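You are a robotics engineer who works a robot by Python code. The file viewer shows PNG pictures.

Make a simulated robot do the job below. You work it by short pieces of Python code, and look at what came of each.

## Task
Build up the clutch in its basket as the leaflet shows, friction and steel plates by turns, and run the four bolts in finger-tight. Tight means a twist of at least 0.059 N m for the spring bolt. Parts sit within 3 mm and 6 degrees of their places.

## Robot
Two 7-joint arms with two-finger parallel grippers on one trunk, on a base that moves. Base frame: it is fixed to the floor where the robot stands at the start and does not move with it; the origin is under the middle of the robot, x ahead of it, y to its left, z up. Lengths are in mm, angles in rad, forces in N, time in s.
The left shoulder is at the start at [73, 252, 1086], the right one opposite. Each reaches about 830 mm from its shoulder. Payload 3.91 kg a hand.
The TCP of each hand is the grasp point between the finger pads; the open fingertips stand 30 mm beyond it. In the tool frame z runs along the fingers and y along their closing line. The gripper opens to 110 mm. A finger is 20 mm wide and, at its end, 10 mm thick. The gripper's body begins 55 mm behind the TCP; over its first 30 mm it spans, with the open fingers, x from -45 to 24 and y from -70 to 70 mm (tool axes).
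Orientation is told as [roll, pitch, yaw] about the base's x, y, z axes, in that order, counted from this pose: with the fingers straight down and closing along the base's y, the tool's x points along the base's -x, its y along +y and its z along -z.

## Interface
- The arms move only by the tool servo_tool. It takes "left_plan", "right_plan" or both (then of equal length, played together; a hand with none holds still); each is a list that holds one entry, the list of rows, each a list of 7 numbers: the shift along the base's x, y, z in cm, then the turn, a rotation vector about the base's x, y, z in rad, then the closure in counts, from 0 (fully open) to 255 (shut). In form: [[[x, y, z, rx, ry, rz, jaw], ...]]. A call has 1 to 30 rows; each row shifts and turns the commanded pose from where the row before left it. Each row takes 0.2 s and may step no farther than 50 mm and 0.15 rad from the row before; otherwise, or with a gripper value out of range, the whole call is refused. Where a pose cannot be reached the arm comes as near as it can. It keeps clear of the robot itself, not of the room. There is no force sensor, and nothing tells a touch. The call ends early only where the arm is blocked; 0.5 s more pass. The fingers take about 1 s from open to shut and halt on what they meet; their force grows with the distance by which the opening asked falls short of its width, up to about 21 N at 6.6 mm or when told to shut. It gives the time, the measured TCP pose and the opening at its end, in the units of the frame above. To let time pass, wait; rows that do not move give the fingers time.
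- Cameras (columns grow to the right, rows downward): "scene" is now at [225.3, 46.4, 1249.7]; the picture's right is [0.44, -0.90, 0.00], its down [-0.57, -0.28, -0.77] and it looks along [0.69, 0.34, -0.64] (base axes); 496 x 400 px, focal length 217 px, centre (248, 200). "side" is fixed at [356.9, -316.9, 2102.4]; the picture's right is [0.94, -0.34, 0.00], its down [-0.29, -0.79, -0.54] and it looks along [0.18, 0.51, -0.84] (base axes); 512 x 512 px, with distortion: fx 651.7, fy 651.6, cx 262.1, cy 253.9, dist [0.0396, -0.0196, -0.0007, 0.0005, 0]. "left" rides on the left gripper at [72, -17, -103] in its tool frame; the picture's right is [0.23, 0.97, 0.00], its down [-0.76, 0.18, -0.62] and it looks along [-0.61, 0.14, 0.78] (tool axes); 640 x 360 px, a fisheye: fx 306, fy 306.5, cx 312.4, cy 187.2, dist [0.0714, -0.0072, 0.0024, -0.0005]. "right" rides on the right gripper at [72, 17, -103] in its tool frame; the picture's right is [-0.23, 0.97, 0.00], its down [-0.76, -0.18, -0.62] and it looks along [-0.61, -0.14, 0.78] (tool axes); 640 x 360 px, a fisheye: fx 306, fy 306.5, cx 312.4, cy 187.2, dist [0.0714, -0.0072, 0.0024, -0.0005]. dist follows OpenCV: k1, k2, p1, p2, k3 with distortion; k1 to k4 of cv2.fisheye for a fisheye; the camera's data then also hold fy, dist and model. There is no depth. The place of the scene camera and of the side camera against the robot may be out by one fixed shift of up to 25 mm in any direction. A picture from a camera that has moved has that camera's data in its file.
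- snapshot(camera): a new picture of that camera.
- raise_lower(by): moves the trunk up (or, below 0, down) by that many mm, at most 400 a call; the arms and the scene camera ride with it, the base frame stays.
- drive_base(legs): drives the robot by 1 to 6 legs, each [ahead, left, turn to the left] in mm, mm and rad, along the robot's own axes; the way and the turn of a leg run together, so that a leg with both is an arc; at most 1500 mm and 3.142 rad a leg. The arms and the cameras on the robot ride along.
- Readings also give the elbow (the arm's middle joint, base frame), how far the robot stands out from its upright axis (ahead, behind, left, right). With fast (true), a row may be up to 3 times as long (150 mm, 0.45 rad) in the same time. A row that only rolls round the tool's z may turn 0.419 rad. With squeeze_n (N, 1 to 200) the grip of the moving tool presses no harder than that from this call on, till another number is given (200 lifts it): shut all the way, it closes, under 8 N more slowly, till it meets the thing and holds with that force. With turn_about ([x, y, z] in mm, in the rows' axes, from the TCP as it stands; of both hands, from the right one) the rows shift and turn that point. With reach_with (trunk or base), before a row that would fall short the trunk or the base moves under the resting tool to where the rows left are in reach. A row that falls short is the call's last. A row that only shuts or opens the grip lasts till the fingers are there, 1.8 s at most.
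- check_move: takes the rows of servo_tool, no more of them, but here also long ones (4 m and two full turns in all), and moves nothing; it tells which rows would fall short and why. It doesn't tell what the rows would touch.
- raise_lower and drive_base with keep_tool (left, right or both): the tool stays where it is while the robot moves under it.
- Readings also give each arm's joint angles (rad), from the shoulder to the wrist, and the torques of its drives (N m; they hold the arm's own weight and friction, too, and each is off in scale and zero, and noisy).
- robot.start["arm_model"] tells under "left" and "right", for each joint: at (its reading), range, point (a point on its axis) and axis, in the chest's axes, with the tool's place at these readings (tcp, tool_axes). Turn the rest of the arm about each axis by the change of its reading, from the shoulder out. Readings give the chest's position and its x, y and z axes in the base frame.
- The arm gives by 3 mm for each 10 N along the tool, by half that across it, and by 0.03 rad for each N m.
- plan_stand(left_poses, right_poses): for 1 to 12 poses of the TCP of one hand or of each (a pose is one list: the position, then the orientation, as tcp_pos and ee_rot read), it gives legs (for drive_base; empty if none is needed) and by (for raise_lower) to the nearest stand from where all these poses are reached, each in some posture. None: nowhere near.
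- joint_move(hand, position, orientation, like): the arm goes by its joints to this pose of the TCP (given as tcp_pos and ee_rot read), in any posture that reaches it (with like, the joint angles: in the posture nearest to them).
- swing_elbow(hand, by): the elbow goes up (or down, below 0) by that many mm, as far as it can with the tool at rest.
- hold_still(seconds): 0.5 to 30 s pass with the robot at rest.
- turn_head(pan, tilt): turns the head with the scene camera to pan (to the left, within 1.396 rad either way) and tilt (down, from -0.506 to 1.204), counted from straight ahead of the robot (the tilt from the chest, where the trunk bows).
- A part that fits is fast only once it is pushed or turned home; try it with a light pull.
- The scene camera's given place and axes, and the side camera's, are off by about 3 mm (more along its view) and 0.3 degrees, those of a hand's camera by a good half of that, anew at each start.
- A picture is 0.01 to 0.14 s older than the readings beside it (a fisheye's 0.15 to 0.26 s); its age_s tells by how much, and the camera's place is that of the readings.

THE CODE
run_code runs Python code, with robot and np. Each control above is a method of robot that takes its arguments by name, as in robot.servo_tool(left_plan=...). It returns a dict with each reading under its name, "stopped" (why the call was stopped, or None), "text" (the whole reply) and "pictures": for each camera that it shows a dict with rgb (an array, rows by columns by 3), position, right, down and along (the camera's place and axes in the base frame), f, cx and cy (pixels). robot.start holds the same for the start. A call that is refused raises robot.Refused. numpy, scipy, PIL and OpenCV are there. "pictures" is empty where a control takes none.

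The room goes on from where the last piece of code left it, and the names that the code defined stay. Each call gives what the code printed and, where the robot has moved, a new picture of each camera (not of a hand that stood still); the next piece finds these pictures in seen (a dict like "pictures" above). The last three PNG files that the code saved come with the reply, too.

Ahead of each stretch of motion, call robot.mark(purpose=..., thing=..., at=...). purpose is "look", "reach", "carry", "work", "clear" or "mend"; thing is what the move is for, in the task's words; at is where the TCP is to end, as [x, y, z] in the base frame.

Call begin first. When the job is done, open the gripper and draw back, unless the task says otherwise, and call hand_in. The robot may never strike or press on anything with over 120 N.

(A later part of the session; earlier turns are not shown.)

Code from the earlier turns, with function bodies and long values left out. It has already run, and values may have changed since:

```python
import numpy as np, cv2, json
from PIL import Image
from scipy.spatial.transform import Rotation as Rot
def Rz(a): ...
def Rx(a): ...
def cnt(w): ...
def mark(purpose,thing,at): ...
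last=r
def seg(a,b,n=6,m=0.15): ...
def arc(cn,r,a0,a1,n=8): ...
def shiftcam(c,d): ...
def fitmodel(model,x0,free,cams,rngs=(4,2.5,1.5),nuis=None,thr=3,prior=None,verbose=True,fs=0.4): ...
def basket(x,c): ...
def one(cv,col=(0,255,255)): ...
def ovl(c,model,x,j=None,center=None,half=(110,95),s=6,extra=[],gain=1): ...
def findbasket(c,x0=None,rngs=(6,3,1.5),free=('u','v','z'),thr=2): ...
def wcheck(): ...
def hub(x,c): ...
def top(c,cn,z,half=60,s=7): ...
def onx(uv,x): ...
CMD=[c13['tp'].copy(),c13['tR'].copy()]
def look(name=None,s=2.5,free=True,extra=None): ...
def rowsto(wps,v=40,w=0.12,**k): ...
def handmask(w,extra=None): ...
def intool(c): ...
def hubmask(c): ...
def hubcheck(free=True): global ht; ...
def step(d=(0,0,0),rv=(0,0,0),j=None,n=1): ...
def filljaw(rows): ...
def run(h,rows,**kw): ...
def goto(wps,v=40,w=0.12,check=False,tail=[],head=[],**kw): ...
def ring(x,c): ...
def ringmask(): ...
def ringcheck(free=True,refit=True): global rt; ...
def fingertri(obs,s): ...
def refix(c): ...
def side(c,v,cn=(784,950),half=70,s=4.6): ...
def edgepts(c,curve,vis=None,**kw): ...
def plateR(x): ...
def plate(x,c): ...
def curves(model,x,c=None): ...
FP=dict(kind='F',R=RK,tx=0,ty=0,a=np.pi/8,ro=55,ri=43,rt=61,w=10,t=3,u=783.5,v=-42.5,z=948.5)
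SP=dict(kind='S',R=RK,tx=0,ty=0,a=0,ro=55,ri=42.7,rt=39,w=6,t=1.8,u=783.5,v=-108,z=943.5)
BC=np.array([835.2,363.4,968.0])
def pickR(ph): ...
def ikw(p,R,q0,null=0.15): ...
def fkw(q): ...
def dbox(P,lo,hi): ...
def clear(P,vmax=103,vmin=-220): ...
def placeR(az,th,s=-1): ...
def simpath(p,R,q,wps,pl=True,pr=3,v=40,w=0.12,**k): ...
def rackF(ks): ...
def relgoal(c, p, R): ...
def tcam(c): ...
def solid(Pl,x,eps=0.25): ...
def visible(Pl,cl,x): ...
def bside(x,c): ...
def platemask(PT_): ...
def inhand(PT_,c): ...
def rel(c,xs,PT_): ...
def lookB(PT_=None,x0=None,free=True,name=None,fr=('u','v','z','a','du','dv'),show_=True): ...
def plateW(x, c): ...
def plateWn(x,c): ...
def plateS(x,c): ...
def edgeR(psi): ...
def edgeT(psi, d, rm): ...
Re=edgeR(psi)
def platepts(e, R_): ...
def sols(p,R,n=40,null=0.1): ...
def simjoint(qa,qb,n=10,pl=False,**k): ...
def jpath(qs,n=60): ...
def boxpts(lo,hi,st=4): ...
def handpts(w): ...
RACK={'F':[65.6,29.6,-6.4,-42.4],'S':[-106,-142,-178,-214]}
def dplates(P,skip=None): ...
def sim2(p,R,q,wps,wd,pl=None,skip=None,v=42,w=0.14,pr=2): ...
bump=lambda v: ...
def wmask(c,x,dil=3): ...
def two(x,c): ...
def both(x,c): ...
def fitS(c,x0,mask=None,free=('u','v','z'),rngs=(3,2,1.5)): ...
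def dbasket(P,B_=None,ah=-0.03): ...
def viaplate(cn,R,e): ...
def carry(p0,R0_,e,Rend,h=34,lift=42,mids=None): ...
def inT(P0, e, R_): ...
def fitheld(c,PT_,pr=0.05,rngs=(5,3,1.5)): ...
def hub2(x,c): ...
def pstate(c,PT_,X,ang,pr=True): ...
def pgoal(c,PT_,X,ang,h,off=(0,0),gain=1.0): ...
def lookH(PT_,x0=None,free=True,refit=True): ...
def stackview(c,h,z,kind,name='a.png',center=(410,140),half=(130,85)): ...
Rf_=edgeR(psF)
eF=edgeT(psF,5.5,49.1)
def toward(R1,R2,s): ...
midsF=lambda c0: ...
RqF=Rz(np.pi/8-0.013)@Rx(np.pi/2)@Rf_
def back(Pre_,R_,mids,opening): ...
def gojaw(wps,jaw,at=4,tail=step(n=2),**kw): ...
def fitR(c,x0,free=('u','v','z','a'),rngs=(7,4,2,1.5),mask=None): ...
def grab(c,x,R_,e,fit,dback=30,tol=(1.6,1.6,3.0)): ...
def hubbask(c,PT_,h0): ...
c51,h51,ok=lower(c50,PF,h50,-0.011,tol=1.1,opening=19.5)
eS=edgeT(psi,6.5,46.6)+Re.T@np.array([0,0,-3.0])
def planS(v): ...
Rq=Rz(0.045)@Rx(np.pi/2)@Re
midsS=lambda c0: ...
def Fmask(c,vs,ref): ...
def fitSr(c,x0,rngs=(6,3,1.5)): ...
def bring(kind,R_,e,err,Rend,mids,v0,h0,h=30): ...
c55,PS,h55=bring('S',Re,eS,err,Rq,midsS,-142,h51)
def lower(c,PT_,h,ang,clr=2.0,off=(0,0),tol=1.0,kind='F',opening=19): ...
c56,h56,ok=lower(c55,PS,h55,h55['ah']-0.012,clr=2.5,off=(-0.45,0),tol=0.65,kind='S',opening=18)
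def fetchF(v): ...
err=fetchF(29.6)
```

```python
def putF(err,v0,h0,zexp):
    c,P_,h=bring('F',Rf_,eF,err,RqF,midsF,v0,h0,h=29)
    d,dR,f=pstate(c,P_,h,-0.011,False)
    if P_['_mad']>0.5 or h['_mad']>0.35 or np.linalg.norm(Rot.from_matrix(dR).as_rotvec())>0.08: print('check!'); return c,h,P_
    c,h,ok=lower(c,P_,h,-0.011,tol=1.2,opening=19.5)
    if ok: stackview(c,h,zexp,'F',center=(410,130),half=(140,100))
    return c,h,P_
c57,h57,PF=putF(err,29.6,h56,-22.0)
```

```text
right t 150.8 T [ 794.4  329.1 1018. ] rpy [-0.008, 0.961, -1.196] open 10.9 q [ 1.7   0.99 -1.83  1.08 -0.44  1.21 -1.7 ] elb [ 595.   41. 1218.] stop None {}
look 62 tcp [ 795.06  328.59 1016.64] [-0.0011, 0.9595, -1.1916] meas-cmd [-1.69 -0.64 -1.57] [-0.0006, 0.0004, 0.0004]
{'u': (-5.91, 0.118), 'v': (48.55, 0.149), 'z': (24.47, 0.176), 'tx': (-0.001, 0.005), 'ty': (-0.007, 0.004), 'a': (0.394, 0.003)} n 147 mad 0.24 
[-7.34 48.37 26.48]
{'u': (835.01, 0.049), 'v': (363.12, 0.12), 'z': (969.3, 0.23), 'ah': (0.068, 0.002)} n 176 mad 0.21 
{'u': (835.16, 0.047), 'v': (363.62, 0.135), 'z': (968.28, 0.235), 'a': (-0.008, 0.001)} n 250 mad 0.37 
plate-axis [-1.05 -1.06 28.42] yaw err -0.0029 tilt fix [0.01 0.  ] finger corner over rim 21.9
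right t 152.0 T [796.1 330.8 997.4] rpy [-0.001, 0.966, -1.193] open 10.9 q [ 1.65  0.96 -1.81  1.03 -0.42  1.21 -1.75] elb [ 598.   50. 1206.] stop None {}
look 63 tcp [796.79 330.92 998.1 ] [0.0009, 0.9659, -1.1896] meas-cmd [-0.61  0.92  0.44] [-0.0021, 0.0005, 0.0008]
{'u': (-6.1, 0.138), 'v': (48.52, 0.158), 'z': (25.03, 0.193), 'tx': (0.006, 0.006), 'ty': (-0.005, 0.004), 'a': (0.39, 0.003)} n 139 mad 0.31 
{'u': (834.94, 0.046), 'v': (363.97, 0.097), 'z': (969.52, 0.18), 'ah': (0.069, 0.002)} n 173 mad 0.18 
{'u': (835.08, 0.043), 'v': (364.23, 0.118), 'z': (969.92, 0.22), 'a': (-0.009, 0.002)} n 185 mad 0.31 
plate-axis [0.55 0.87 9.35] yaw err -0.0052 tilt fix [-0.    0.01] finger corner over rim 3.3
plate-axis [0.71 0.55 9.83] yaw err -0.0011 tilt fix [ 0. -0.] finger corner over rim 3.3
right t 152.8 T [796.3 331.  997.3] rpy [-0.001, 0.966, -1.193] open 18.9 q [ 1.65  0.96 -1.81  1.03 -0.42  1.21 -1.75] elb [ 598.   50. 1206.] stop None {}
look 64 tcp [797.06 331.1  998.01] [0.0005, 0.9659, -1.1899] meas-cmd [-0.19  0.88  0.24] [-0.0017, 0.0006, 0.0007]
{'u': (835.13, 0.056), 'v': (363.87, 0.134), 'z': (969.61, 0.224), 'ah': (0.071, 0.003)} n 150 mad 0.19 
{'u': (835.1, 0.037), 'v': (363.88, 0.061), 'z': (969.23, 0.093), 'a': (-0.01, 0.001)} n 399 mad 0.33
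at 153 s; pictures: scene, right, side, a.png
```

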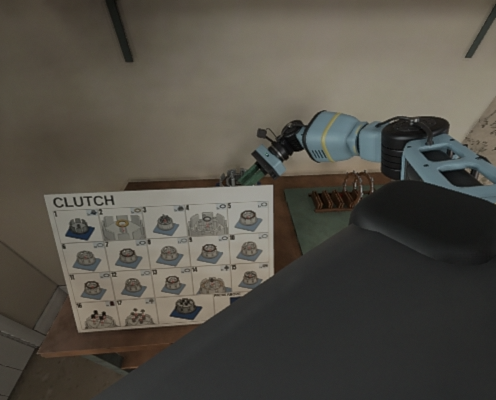

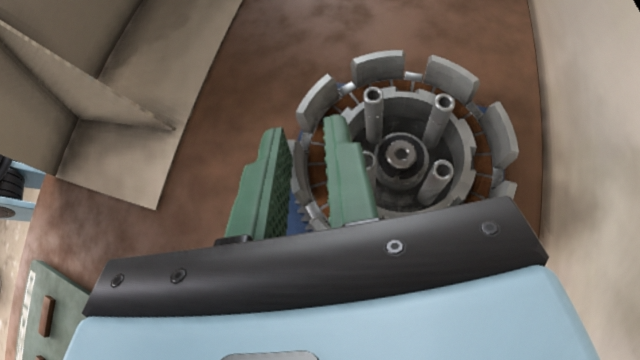

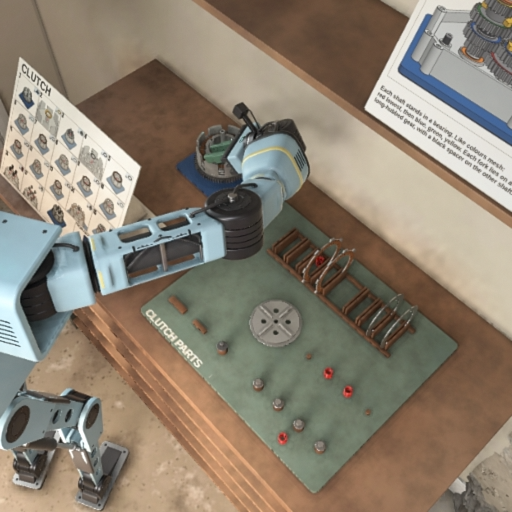

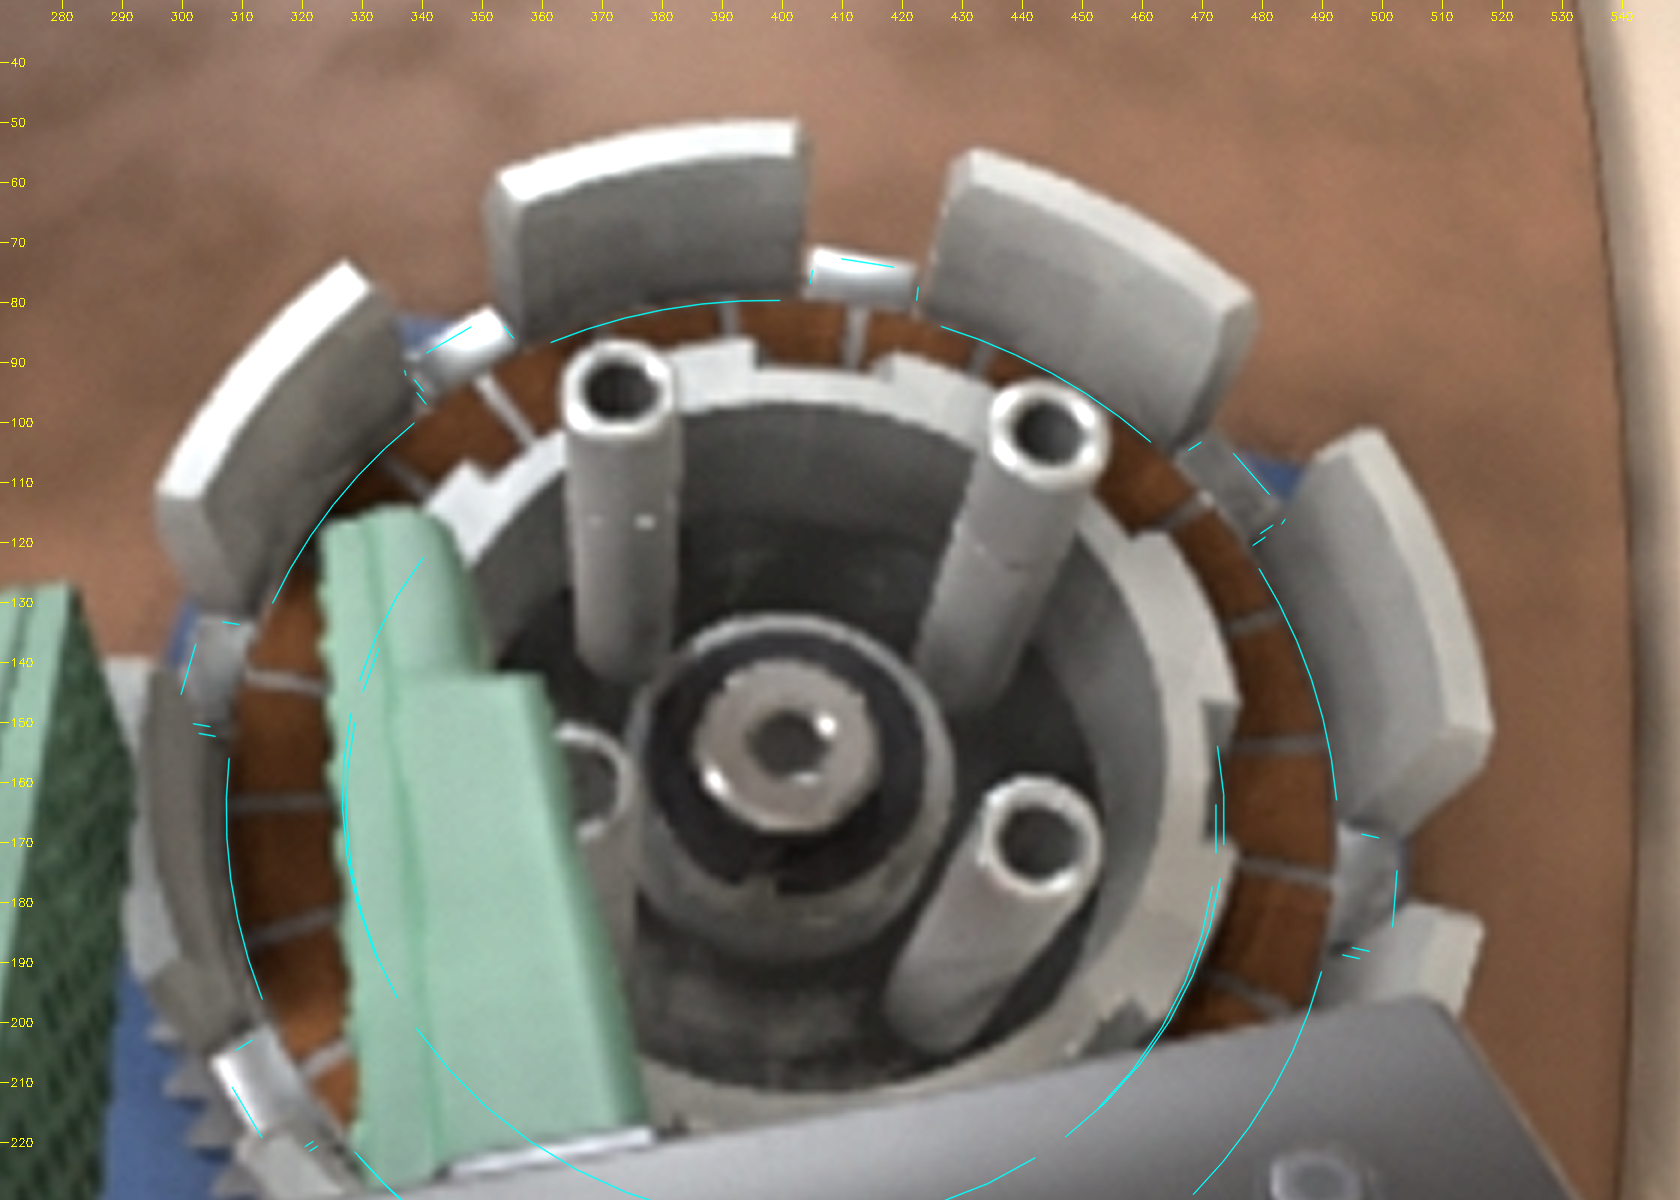

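```python
def planS(v):
    Sc=np.array([783.6,v-1.5,943.8]); Pk=Sc-Re@eS; Pre=Pk-52*Re[:,2]+[0,3,0]
    return Sc,Pk,back(Pre,Re,[((780,240,1050),0.22),((755,100,1065),0.52),((738,v+118,1066),0.86),(Pk-96*Re[:,2]+[0,5,0],1.0)],27)
def fetchS(v):
    Sc,Pk_,wps=planS(v)
    p,R,q=sim2(CMD[0],CMD[1],last['right_joint angles'],wps,27,pr=0); p,R,q=sim2(p,R,q,[(Pk_,Re,None,15)],27,pr=0,skip=v)
    rows=filljaw(rowsto(wps+[(Pk_,Re)],42,0.135)); t=robot.check_move(right_plan=[rows])['text']; print(t)
    if 'every row' not in t: return None
    mark('reach','steel plate',Pk_); gojaw(wps,cnt(27))
    c=look(); x=fitSr(c,dict(SP,u=Sc[0],v=Sc[1],z=Sc[2],v0=v))
    Image.fromarray(ovl(c,plate,x,center=(400,110),half=(140,110),s=6,gain=1.3)).save('b.png')
    if x['_mad']>0.55 or x['_n']<90 or np.abs(np.array([x[k] for k in'uvz'])-Sc).max()>5: print('check!'); return None
    xx=dict(x); xx['z']+=1.3; xx['v']+=0.4
    c1,x1,err,ok=grab(c,xx,Re,eS,fitSr,dback=36,tol=(1.8,1.7,2.8))
    c2=look(free=False); Image.fromarray(ovl(c2,plate,x1,center=(410,130),half=(150,125),s=5,gain=1.3)).save('a.png')
    return err
err=fetchS(-178)
```

```text
min {'rack': 11, 'walls': 59, 'bask': 0, 'leaf': 138, 'table': 87, 'wall': 35} rows 16
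  min {'rack': 9, 'walls': 10, 'bask': 347, 'leaf': 162, 'table': 43, 'wall': 138} rows 5
every row is in reach
right t 156.5 T [ 735.1 -144.8 1012.9] rpy [0.002, -0.351, -1.576] open 27.1 q [ 2.11  1.74 -1.97  1.48 -1.95  1.59 -1.27] elb [ 432. -138. 1216.] stop None {}
look 65 tcp [ 735.58 -146.34 1012.02] [0.0016, -0.3507, -1.5754] meas-cmd [-1.42 -0.78 -0.67] [-0.0016, -0.0015, -0.004]
{'u': (783.46, 0.074), 'v': (-178.84, 0.199), 'z': (944.04, 0.164)} n 137 mad 0.34 
right t 158.0 T [ 739.3 -164.2  966.2] rpy [0.001, -0.349, -1.575] open 27.1 q [ 2.03  1.71 -2.06  1.38 -1.9   1.4  -1.28] elb [ 443. -134. 1221.] stop None {}
look 66 tcp [ 740.96 -166.19  963.48] [0.0003, -0.3501, -1.5736] meas-cmd [ 3.04 -1.5  -2.38] [-0.0011, -0.0003, -0.0027]
{'u': (784.32, 0.067), 'v': (-180.64, 0.152), 'z': (942.22, 0.105)} n 100 mad 0.35 
error [-3.21 -1.14 -1.27]
look 67 tcp [ 740.96 -166.19  963.48] [0.0003, -0.3501, -1.5736] meas-cmd [ 2.28 -1.13 -1.79] [-0.0008, -0.0002, -0.0022]
at 158 s; pictures: scene, right, side, b.png, a.png
```

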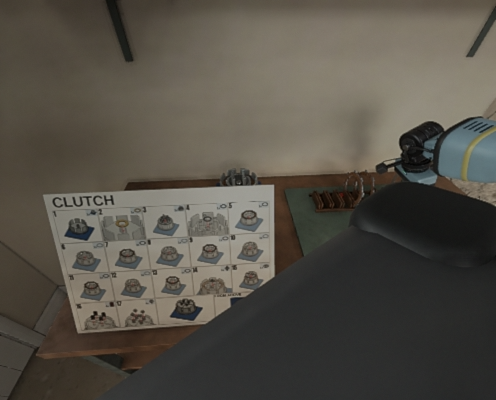

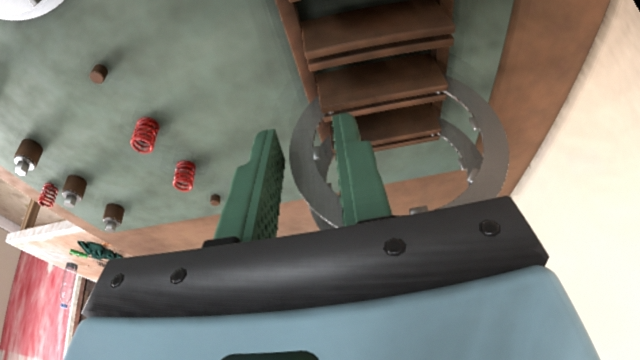

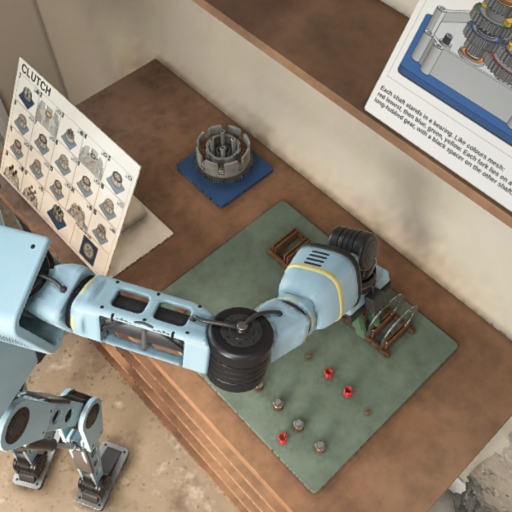

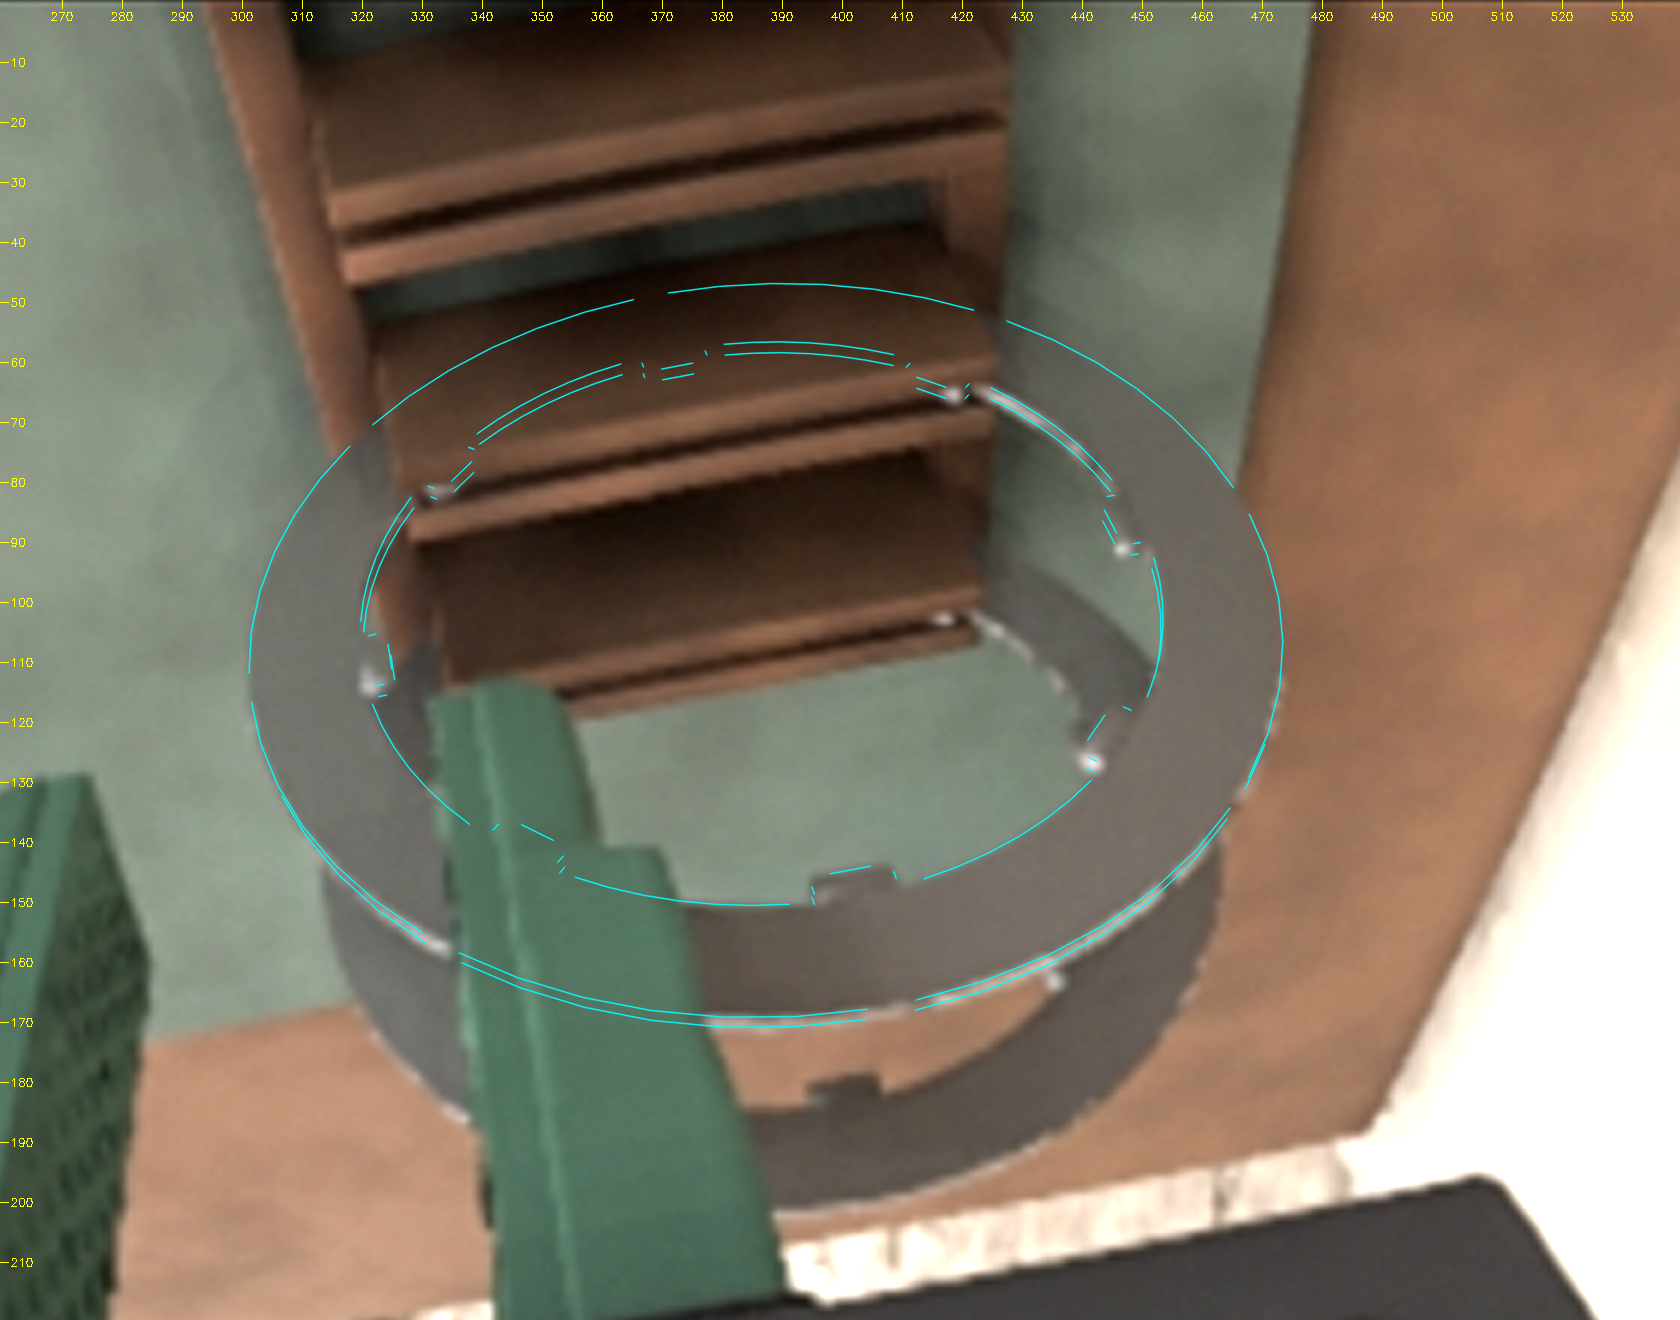

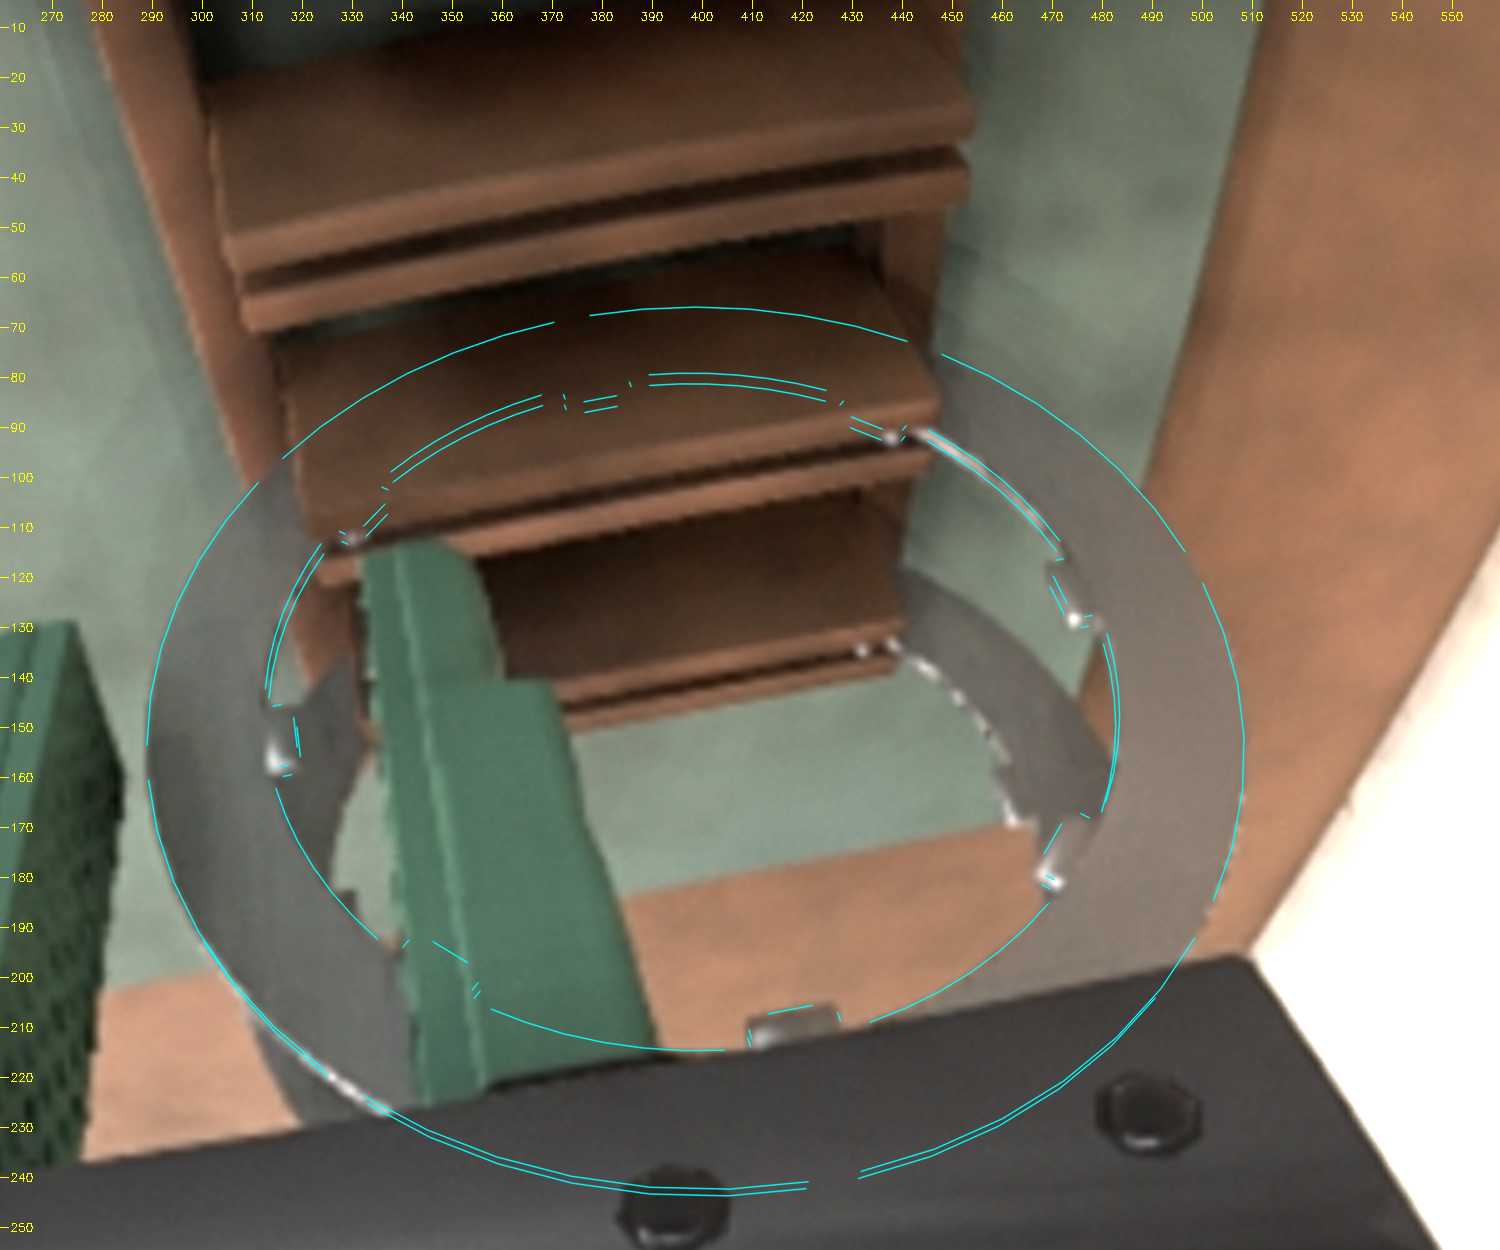

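```python
r=run('right',step([-2.7,-1.2,-1.2])+step()+step(j=255))
c58=look(free=False); x=fitSr(c58,dict(SP,u=784.3,v=-180.6,z=942.2,v0=-178)); err=np.array([x[k] for k in'uvz'])-c58['tR']@eS-c58['tp']; print(err)
Image.fromarray(ovl(c58,plate,x,center=(410,130),half=(150,125),s=5,gain=1.3)).save('a.png')
```

```text
right t 159.1 T [ 736.3 -165.5  963.5] rpy [0.001, -0.349, -1.575] open 14.5 q [ 2.03  1.72 -2.06  1.4  -1.91  1.4  -1.28] elb [ 437. -134. 1222.] stop None {}
look 68 tcp [ 737.24 -166.19  963.42] [0.0019, -0.3507, -1.5734] meas-cmd [ 1.27  0.08 -0.65] [-0.0015, -0.0017, -0.0014]
{'u': (783.39, 0.117), 'v': (-179.85, 0.21), 'z': (943.55, 0.15)} n 69 mad 0.3 
[-0.46 -0.37  0.05]
at 159 s; pictures: scene, right, side, a.png
```

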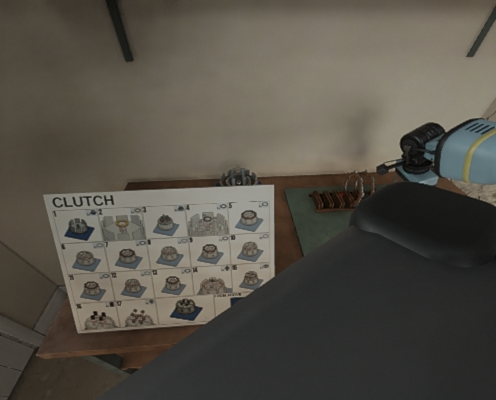

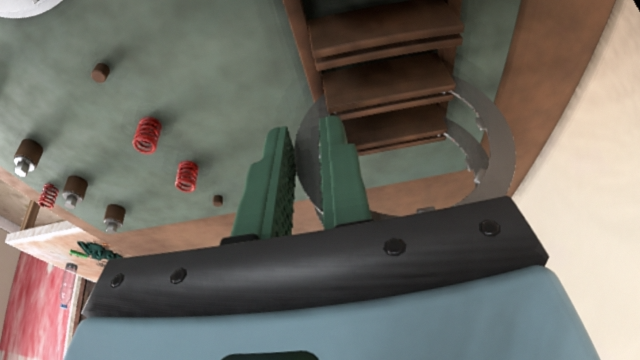

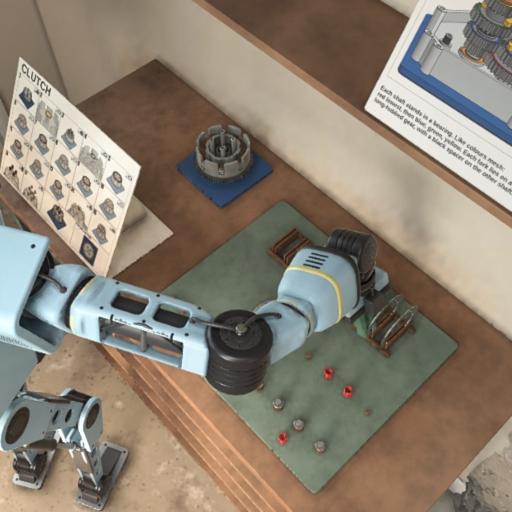

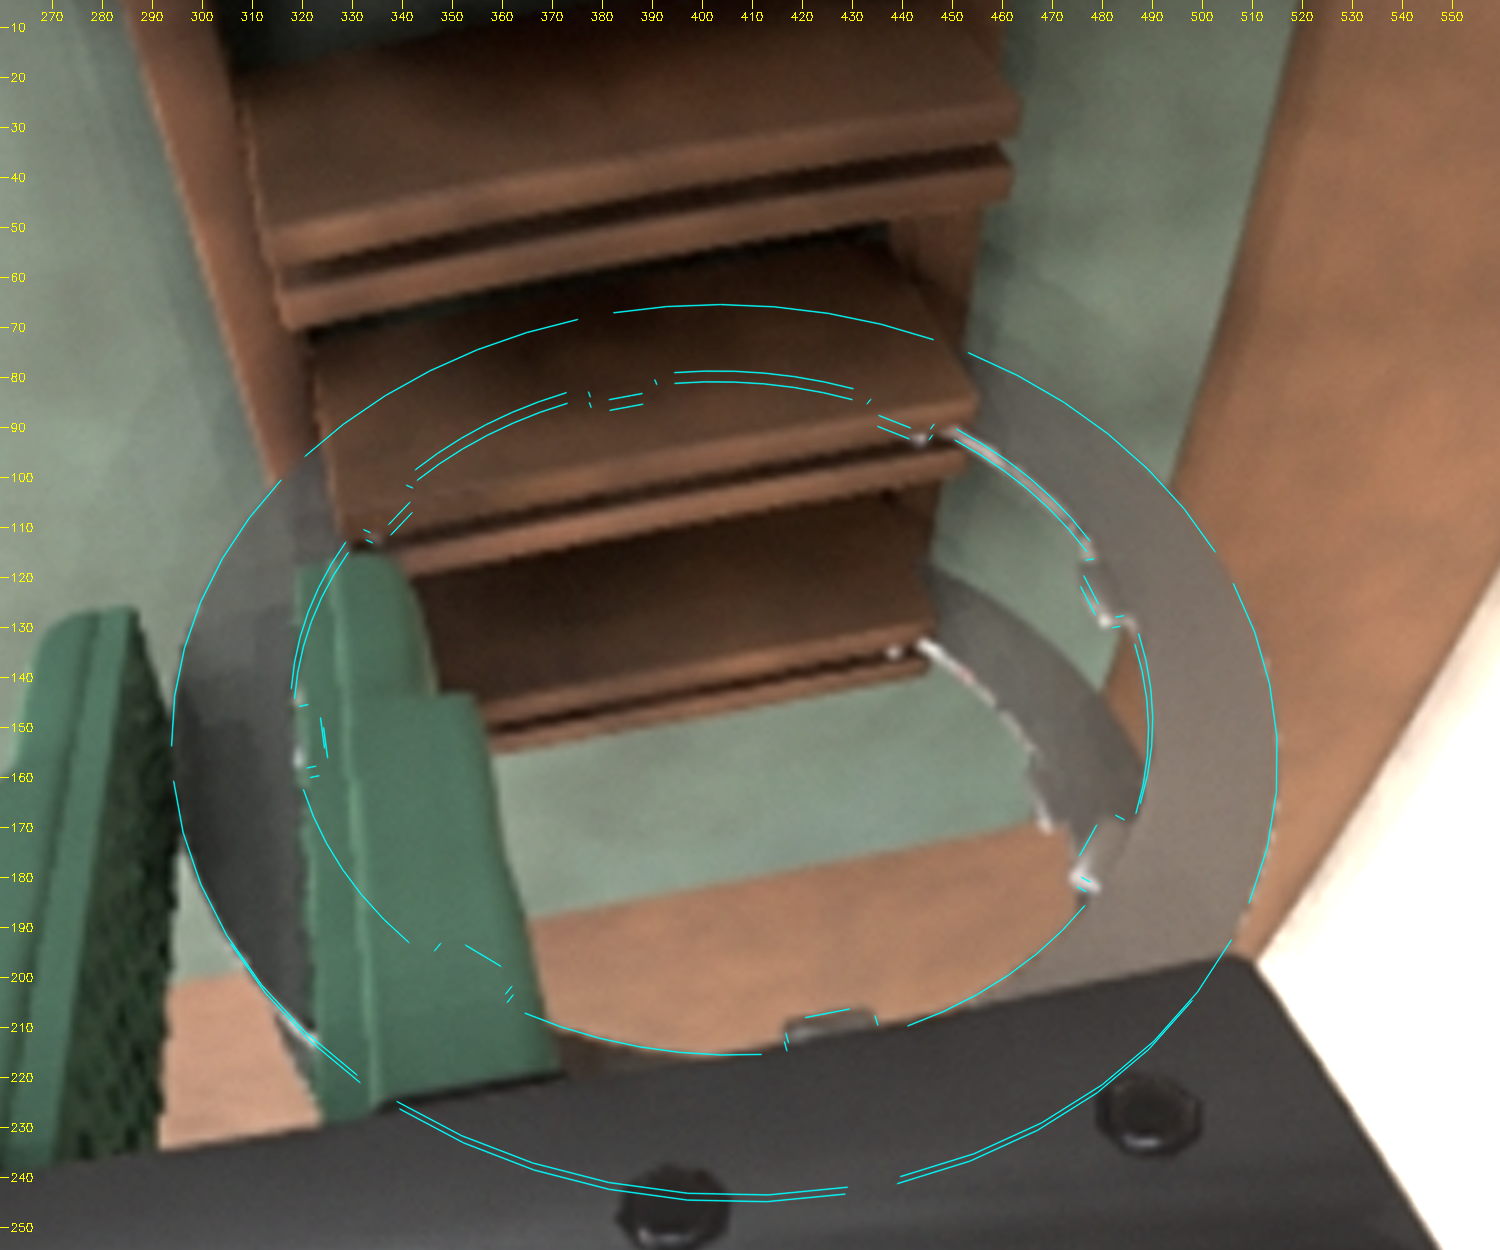

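```python
def putS(err,v0,h0,zexp):
    Rq=Rz(h0['ah']-0.012)@Rx(np.pi/2)@Re
    mids=lambda c0:[(c0+[0,4,85],0.13),((783,c0[1]+50,1064),0.33),((786,-20,1068),0.58),((808,200,1048),0.88),((830,335,1022),1.0)]
    sim2(CMD[0],CMD[1],last['right_joint angles'],carry(CMD[0],Re,eS,Rq,h=30,mids=mids),14,pl=platepts(eS,Re),skip=v0,pr=0)
    c,P_,h=bring('S',Re,eS,np.array(err)*[0,1,1],Rq,mids,v0,h0,h=30)
    d,dR,f=pstate(c,P_,h,h['ah'],False)
    if P_['_mad']>0.5 or h['_mad']>0.35 or np.linalg.norm(Rot.from_matrix(dR).as_rotvec())>0.08: print('check!'); return c,h,P_
    c,h,ok=lower(c,P_,h,h['ah']-0.012,clr=2.7,off=(-0.35,0),tol=0.65,kind='S',opening=18)
    if ok: stackview(c,h,zexp,'S',center=(410,130),half=(140,100))
    return c,h,P_
c59,h59,PS=putS(err,-178,h57,-19.8)
```

```text
min {'rack': 8, 'walls': 0, 'bask': 6, 'leaf': 101, 'table': -1, 'wall': 49} rows 20
right t 163.6 T [ 790.   341.8 1012.2] rpy [-0.02, 1.222, -1.525] open 14.4 q [ 1.74  1.1  -2.04  1.32  0.08  0.83 -1.93] elb [ 577.    4. 1220.] stop None {}
look 69 tcp [ 791.84  342.44 1012.83] [-0.0109, 1.2213, -1.5172] meas-cmd [1.18 1.7  1.29] [-0.0007, 0.0037, 0.0045]
{'u': (-5.81, 0.186), 'v': (45.51, 0.142), 'z': (23.09, 0.232), 'tx': (0.005, 0.003), 'ty': (-0.005, 0.004), 'a': (-0.007, 0.003)} n 148 mad 0.31 
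[-5.88 45.8  23.4 ]
{'u': (836.54, 0.083), 'v': (363.83, 0.223), 'z': (970.91, 0.289), 'ah': (0.068, 0.003)} n 147 mad 0.25 
{'u': (836.66, 0.055), 'v': (363.9, 0.144), 'z': (970.56, 0.168), 'a': (-0.005, 0.002)} n 209 mad 0.26 
plate-axis [-0.58  1.17 28.38] yaw err -0.0111 tilt fix [0.01 0.  ] finger corner over rim 22.3
right t 164.9 T [790.2 341.6 993. ] rpy [-0.018, 1.23, -1.526] open 14.4 q [ 1.67  1.08 -2.01  1.28  0.11  0.85 -1.98] elb [ 583.   10. 1209.] stop None {}
look 70 tcp [791.86 341.28 994.06] [-0.0104, 1.2313, -1.5171] meas-cmd [0.67 1.33 1.82] [0.0037, 0.0013, 0.0041]
{'u': (-5.43, 0.247), 'v': (45.35, 0.193), 'z': (22.65, 0.308), 'tx': (0.005, 0.004), 'ty': (-0.011, 0.005), 'a': (-0.009, 0.004)} n 153 mad 0.56 
{'u': (835.43, 0.075), 'v': (363.61, 0.191), 'z': (970.23, 0.217), 'ah': (0.07, 0.003)} n 149 mad 0.23 
{'u': (835.62, 0.065), 'v': (364.17, 0.168), 'z': (970.19, 0.213), 'a': (-0.009, 0.002)} n 154 mad 0.32 
plate-axis [ 0.4   0.05 11.01] yaw err -0.0157 tilt fix [0. 0.] finger corner over rim 4.4
plate-axis [ 0.55  0.35 10.51] yaw err -0.0135 tilt fix [-0.  0.] finger corner over rim 4.4
right t 165.6 T [790.5 339.4 992. ] rpy [-0.018, 1.23, -1.526] open 14.4 q [ 1.67  1.08 -2.    1.28  0.11  0.85 -1.98] elb [ 581.   13. 1209.] stop None {}
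look 71 tcp [791.66 339.81 991.29] [-0.0094, 1.2305, -1.5167] meas-cmd [ 0.95 -0.32 -0.19] [0.0022, 0.0007, 0.0028]
{'u': (-5.78, 0.196), 'v': (45.76, 0.135), 'z': (23.24, 0.226), 'tx': (0.002, 0.003), 'ty': (-0.006, 0.004), 'a': (-0.0, 0.004)} n 158 mad 0.53 
{'u': (835.34, 0.068), 'v': (363.32, 0.174), 'z': (969.8, 0.195), 'ah': (0.071, 0.002)} n 145 mad 0.19 
{'u': (835.55, 0.047), 'v': (363.91, 0.128), 'z': (969.73, 0.171), 'a': (-0.012, 0.002)} n 154 mad 0.31 
plate-axis [ 0.68 -0.7   8.14] yaw err -0.0079 tilt fix [-0. -0.] finger corner over rim 2.1
plate-axis [ 0.45 -0.86  8.17] yaw err -0.0150 tilt fix [-0.  0.] finger corner over rim 2.1
right t 166.3 T [789.  340.1 990. ] rpy [-0.018, 1.23, -1.526] open 14.4 q [ 1.67  1.08 -2.    1.28  0.11  0.85 -1.98] elb [ 581.    7. 1207.] stop None {}
look 72 tcp [790.34 339.66 991.3 ] [-0.0069, 1.2293, -1.5165] meas-cmd [ 0.14 -1.01 -0.14] [0.0007, -0.0003, 0.0]
{'u': (-5.87, 0.202), 'v': (45.86, 0.128), 'z': (23.38, 0.22), 'tx': (0.002, 0.003), 'ty': (-0.005, 0.005), 'a': (0.002, 0.004)} n 157 mad 0.52 
{'u': (835.16, 0.073), 'v': (362.88, 0.189), 'z': (969.65, 0.209), 'ah': (0.069, 0.003)} n 150 mad 0.22 
{'u': (835.3, 0.049), 'v': (363.3, 0.134), 'z': (969.71, 0.177), 'a': (-0.013, 0.002)} n 160 mad 0.29 
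plate-axis [-0.29 -0.41  8.18] yaw err -0.0063 tilt fix [-0. -0.] finger corner over rim 2.2
plate-axis [-0.62 -0.68  8.33] yaw err -0.0153 tilt fix [-0.  0.] finger corner over rim 2.2
right t 167.2 T [788.9 340.5 990.5] rpy [-0.018, 1.23, -1.526] open 18.3 q [ 1.67  1.08 -2.    1.28  0.11  0.85 -1.98] elb [ 581.    7. 1207.] stop None {}
look 73 tcp [790.09 341.07 992.07] [-0.0106, 1.2301, -1.5176] meas-cmd [-0.15  0.65  0.67] [0.0012, 0.001, 0.0025]
{'u': (834.58, 0.08), 'v': (363.53, 0.18), 'z': (970.37, 0.206), 'ah': (0.072, 0.003)} n 150 mad 0.2 
{'u': (834.71, 0.041), 'v': (363.98, 0.092), 'z': (969.87, 0.091), 'a': (-0.008, 0.001)} n 325 mad 0.25
at 167 s; pictures: scene, right, side, a.png
```

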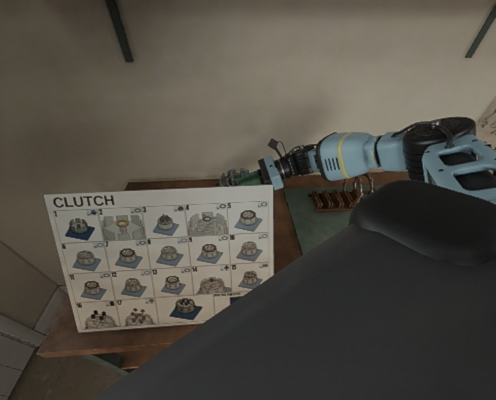

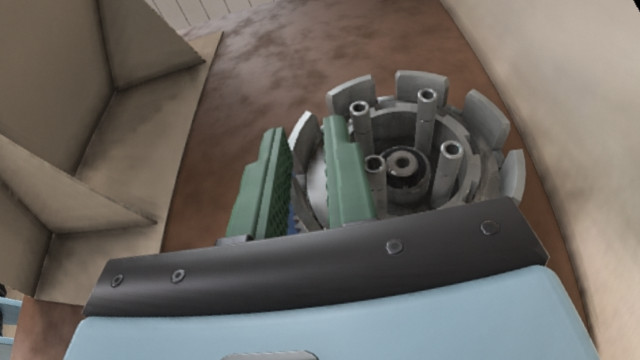

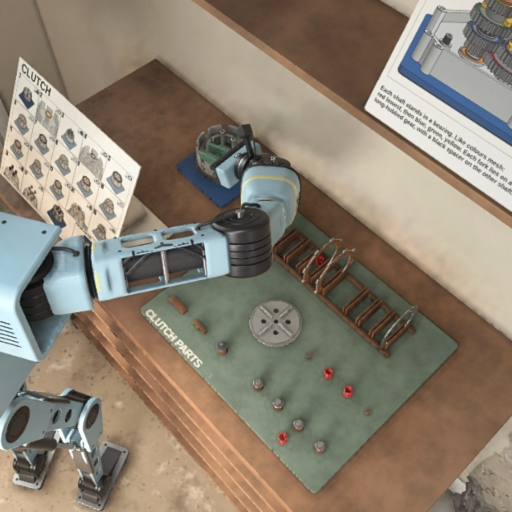

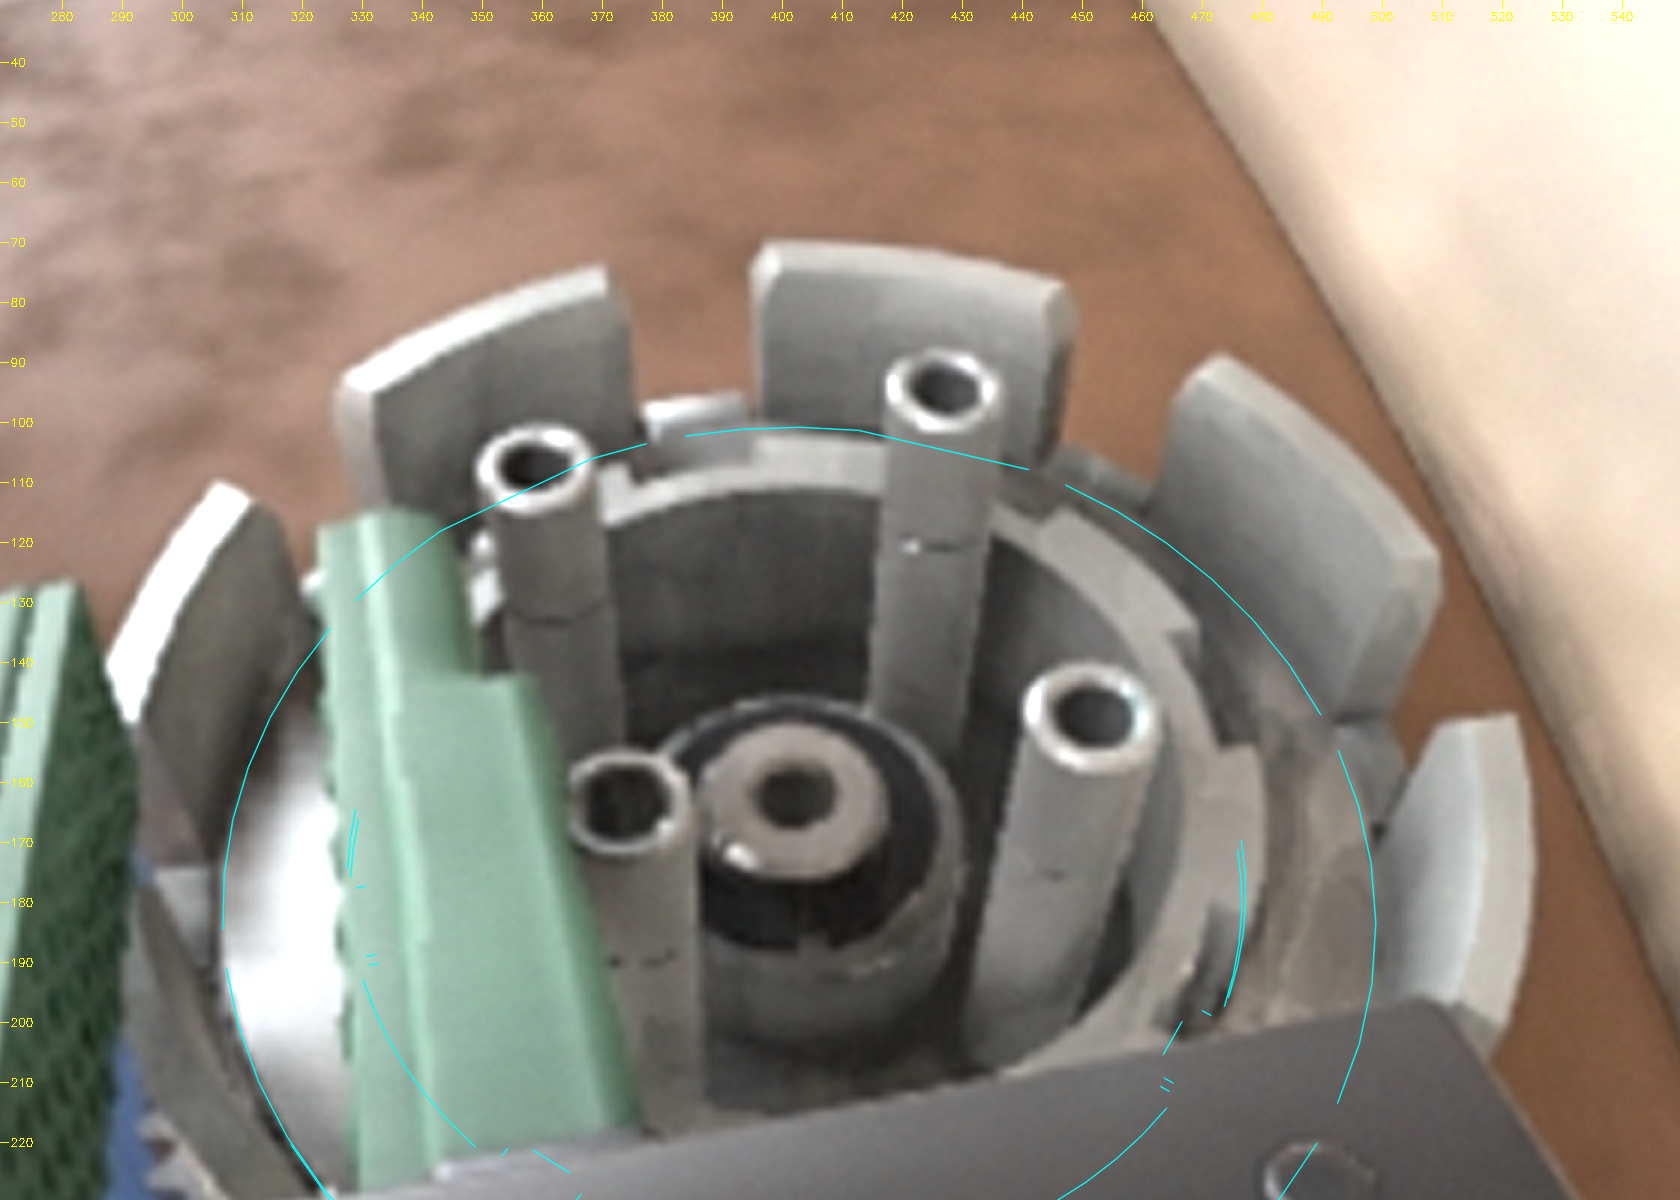

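```python
def grab(c,x,R_,e,fit,dback=30,tol=(1.6,1.6,3.0)):
    Sc=np.array([x[k] for k in'uvz']); goal=relgoal(c,Sc-R_@e,R_)[0]
    goto([(goal-dback*R_[:,2],R_,None,15),(goal,R_,None,13)],tail=step(n=2))
    c1=look(); x1=fit(c1,x); err=np.array([x1[k] for k in'uvz'])-c1['tR']@e-c1['tp']; print('error',err.round(2))
    if x1['_mad']>0.6 or x1['_n']<50 or np.abs(err).max()>5: print('NOT closed'); return c1,x1,err,False
    if (np.abs(err)<tol).all() and err[1]>-1.2: run('right',step(j=255))
    else: run('right',step(0.85*err)+step()+step(j=255)); err=err*0
    return c1,x1,err,True
err=fetchF(-6.4)
```

```text
min {'rack': 20, 'walls': 50, 'bask': 0, 'leaf': 98, 'table': 81, 'wall': 80} rows 16
right t 171.1 T [ 732.5   40.6 1000.9] rpy [0.002, -0.609, -1.567] open 24.5 q [ 2.09  1.34 -2.2   1.75 -1.92  1.73 -0.62] elb [ 532.  -62. 1256.] stop None {}
look 74 tcp [ 733.82   40.75 1001.16] [-0.0009, -0.6098, -1.5656] meas-cmd [-0.38 -0.06 -1.04] [0.001, 0.0008, 0.0046]
{'u': (784.45, 0.085), 'v': (-8.57, 0.234), 'z': (948.95, 0.099), 'a': (0.403, 0.002)} n 139 mad 0.46 
right t 172.6 T [733.5  12.8 965.7] rpy [-0.001, -0.607, -1.568] open 24.5 q [ 2.04  1.38 -2.22  1.72 -1.97  1.65 -0.65] elb [ 523.  -74. 1243.] stop None {}
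look 75 tcp [733.04  11.54 966.22] [-0.0019, -0.6086, -1.5661] meas-cmd [-2.59 -0.14 -1.35] [0.0023, 0.0016, 0.0036]
{'u': (782.78, 0.072), 'v': (-8.57, 0.171), 'z': (949.05, 0.089), 'a': (0.393, 0.001)} n 98 mad 0.4 
error [ 0.6  -0.43 -0.21]
right t 173.2 T [733.5  12.9 965.8] rpy [-0.001, -0.607, -1.568] open 11.3 q [ 2.04  1.38 -2.22  1.72 -1.97  1.65 -0.65] elb [ 523.  -74. 1243.] stop None {}
look 76 tcp [733.08  11.64 966.3 ] [-0.0018, -0.6085, -1.5662] meas-cmd [-1.9  -0.   -0.93] [0.0019, 0.0011, 0.0028]
at 173 s; pictures: scene, right, side, b.png, a.png
```

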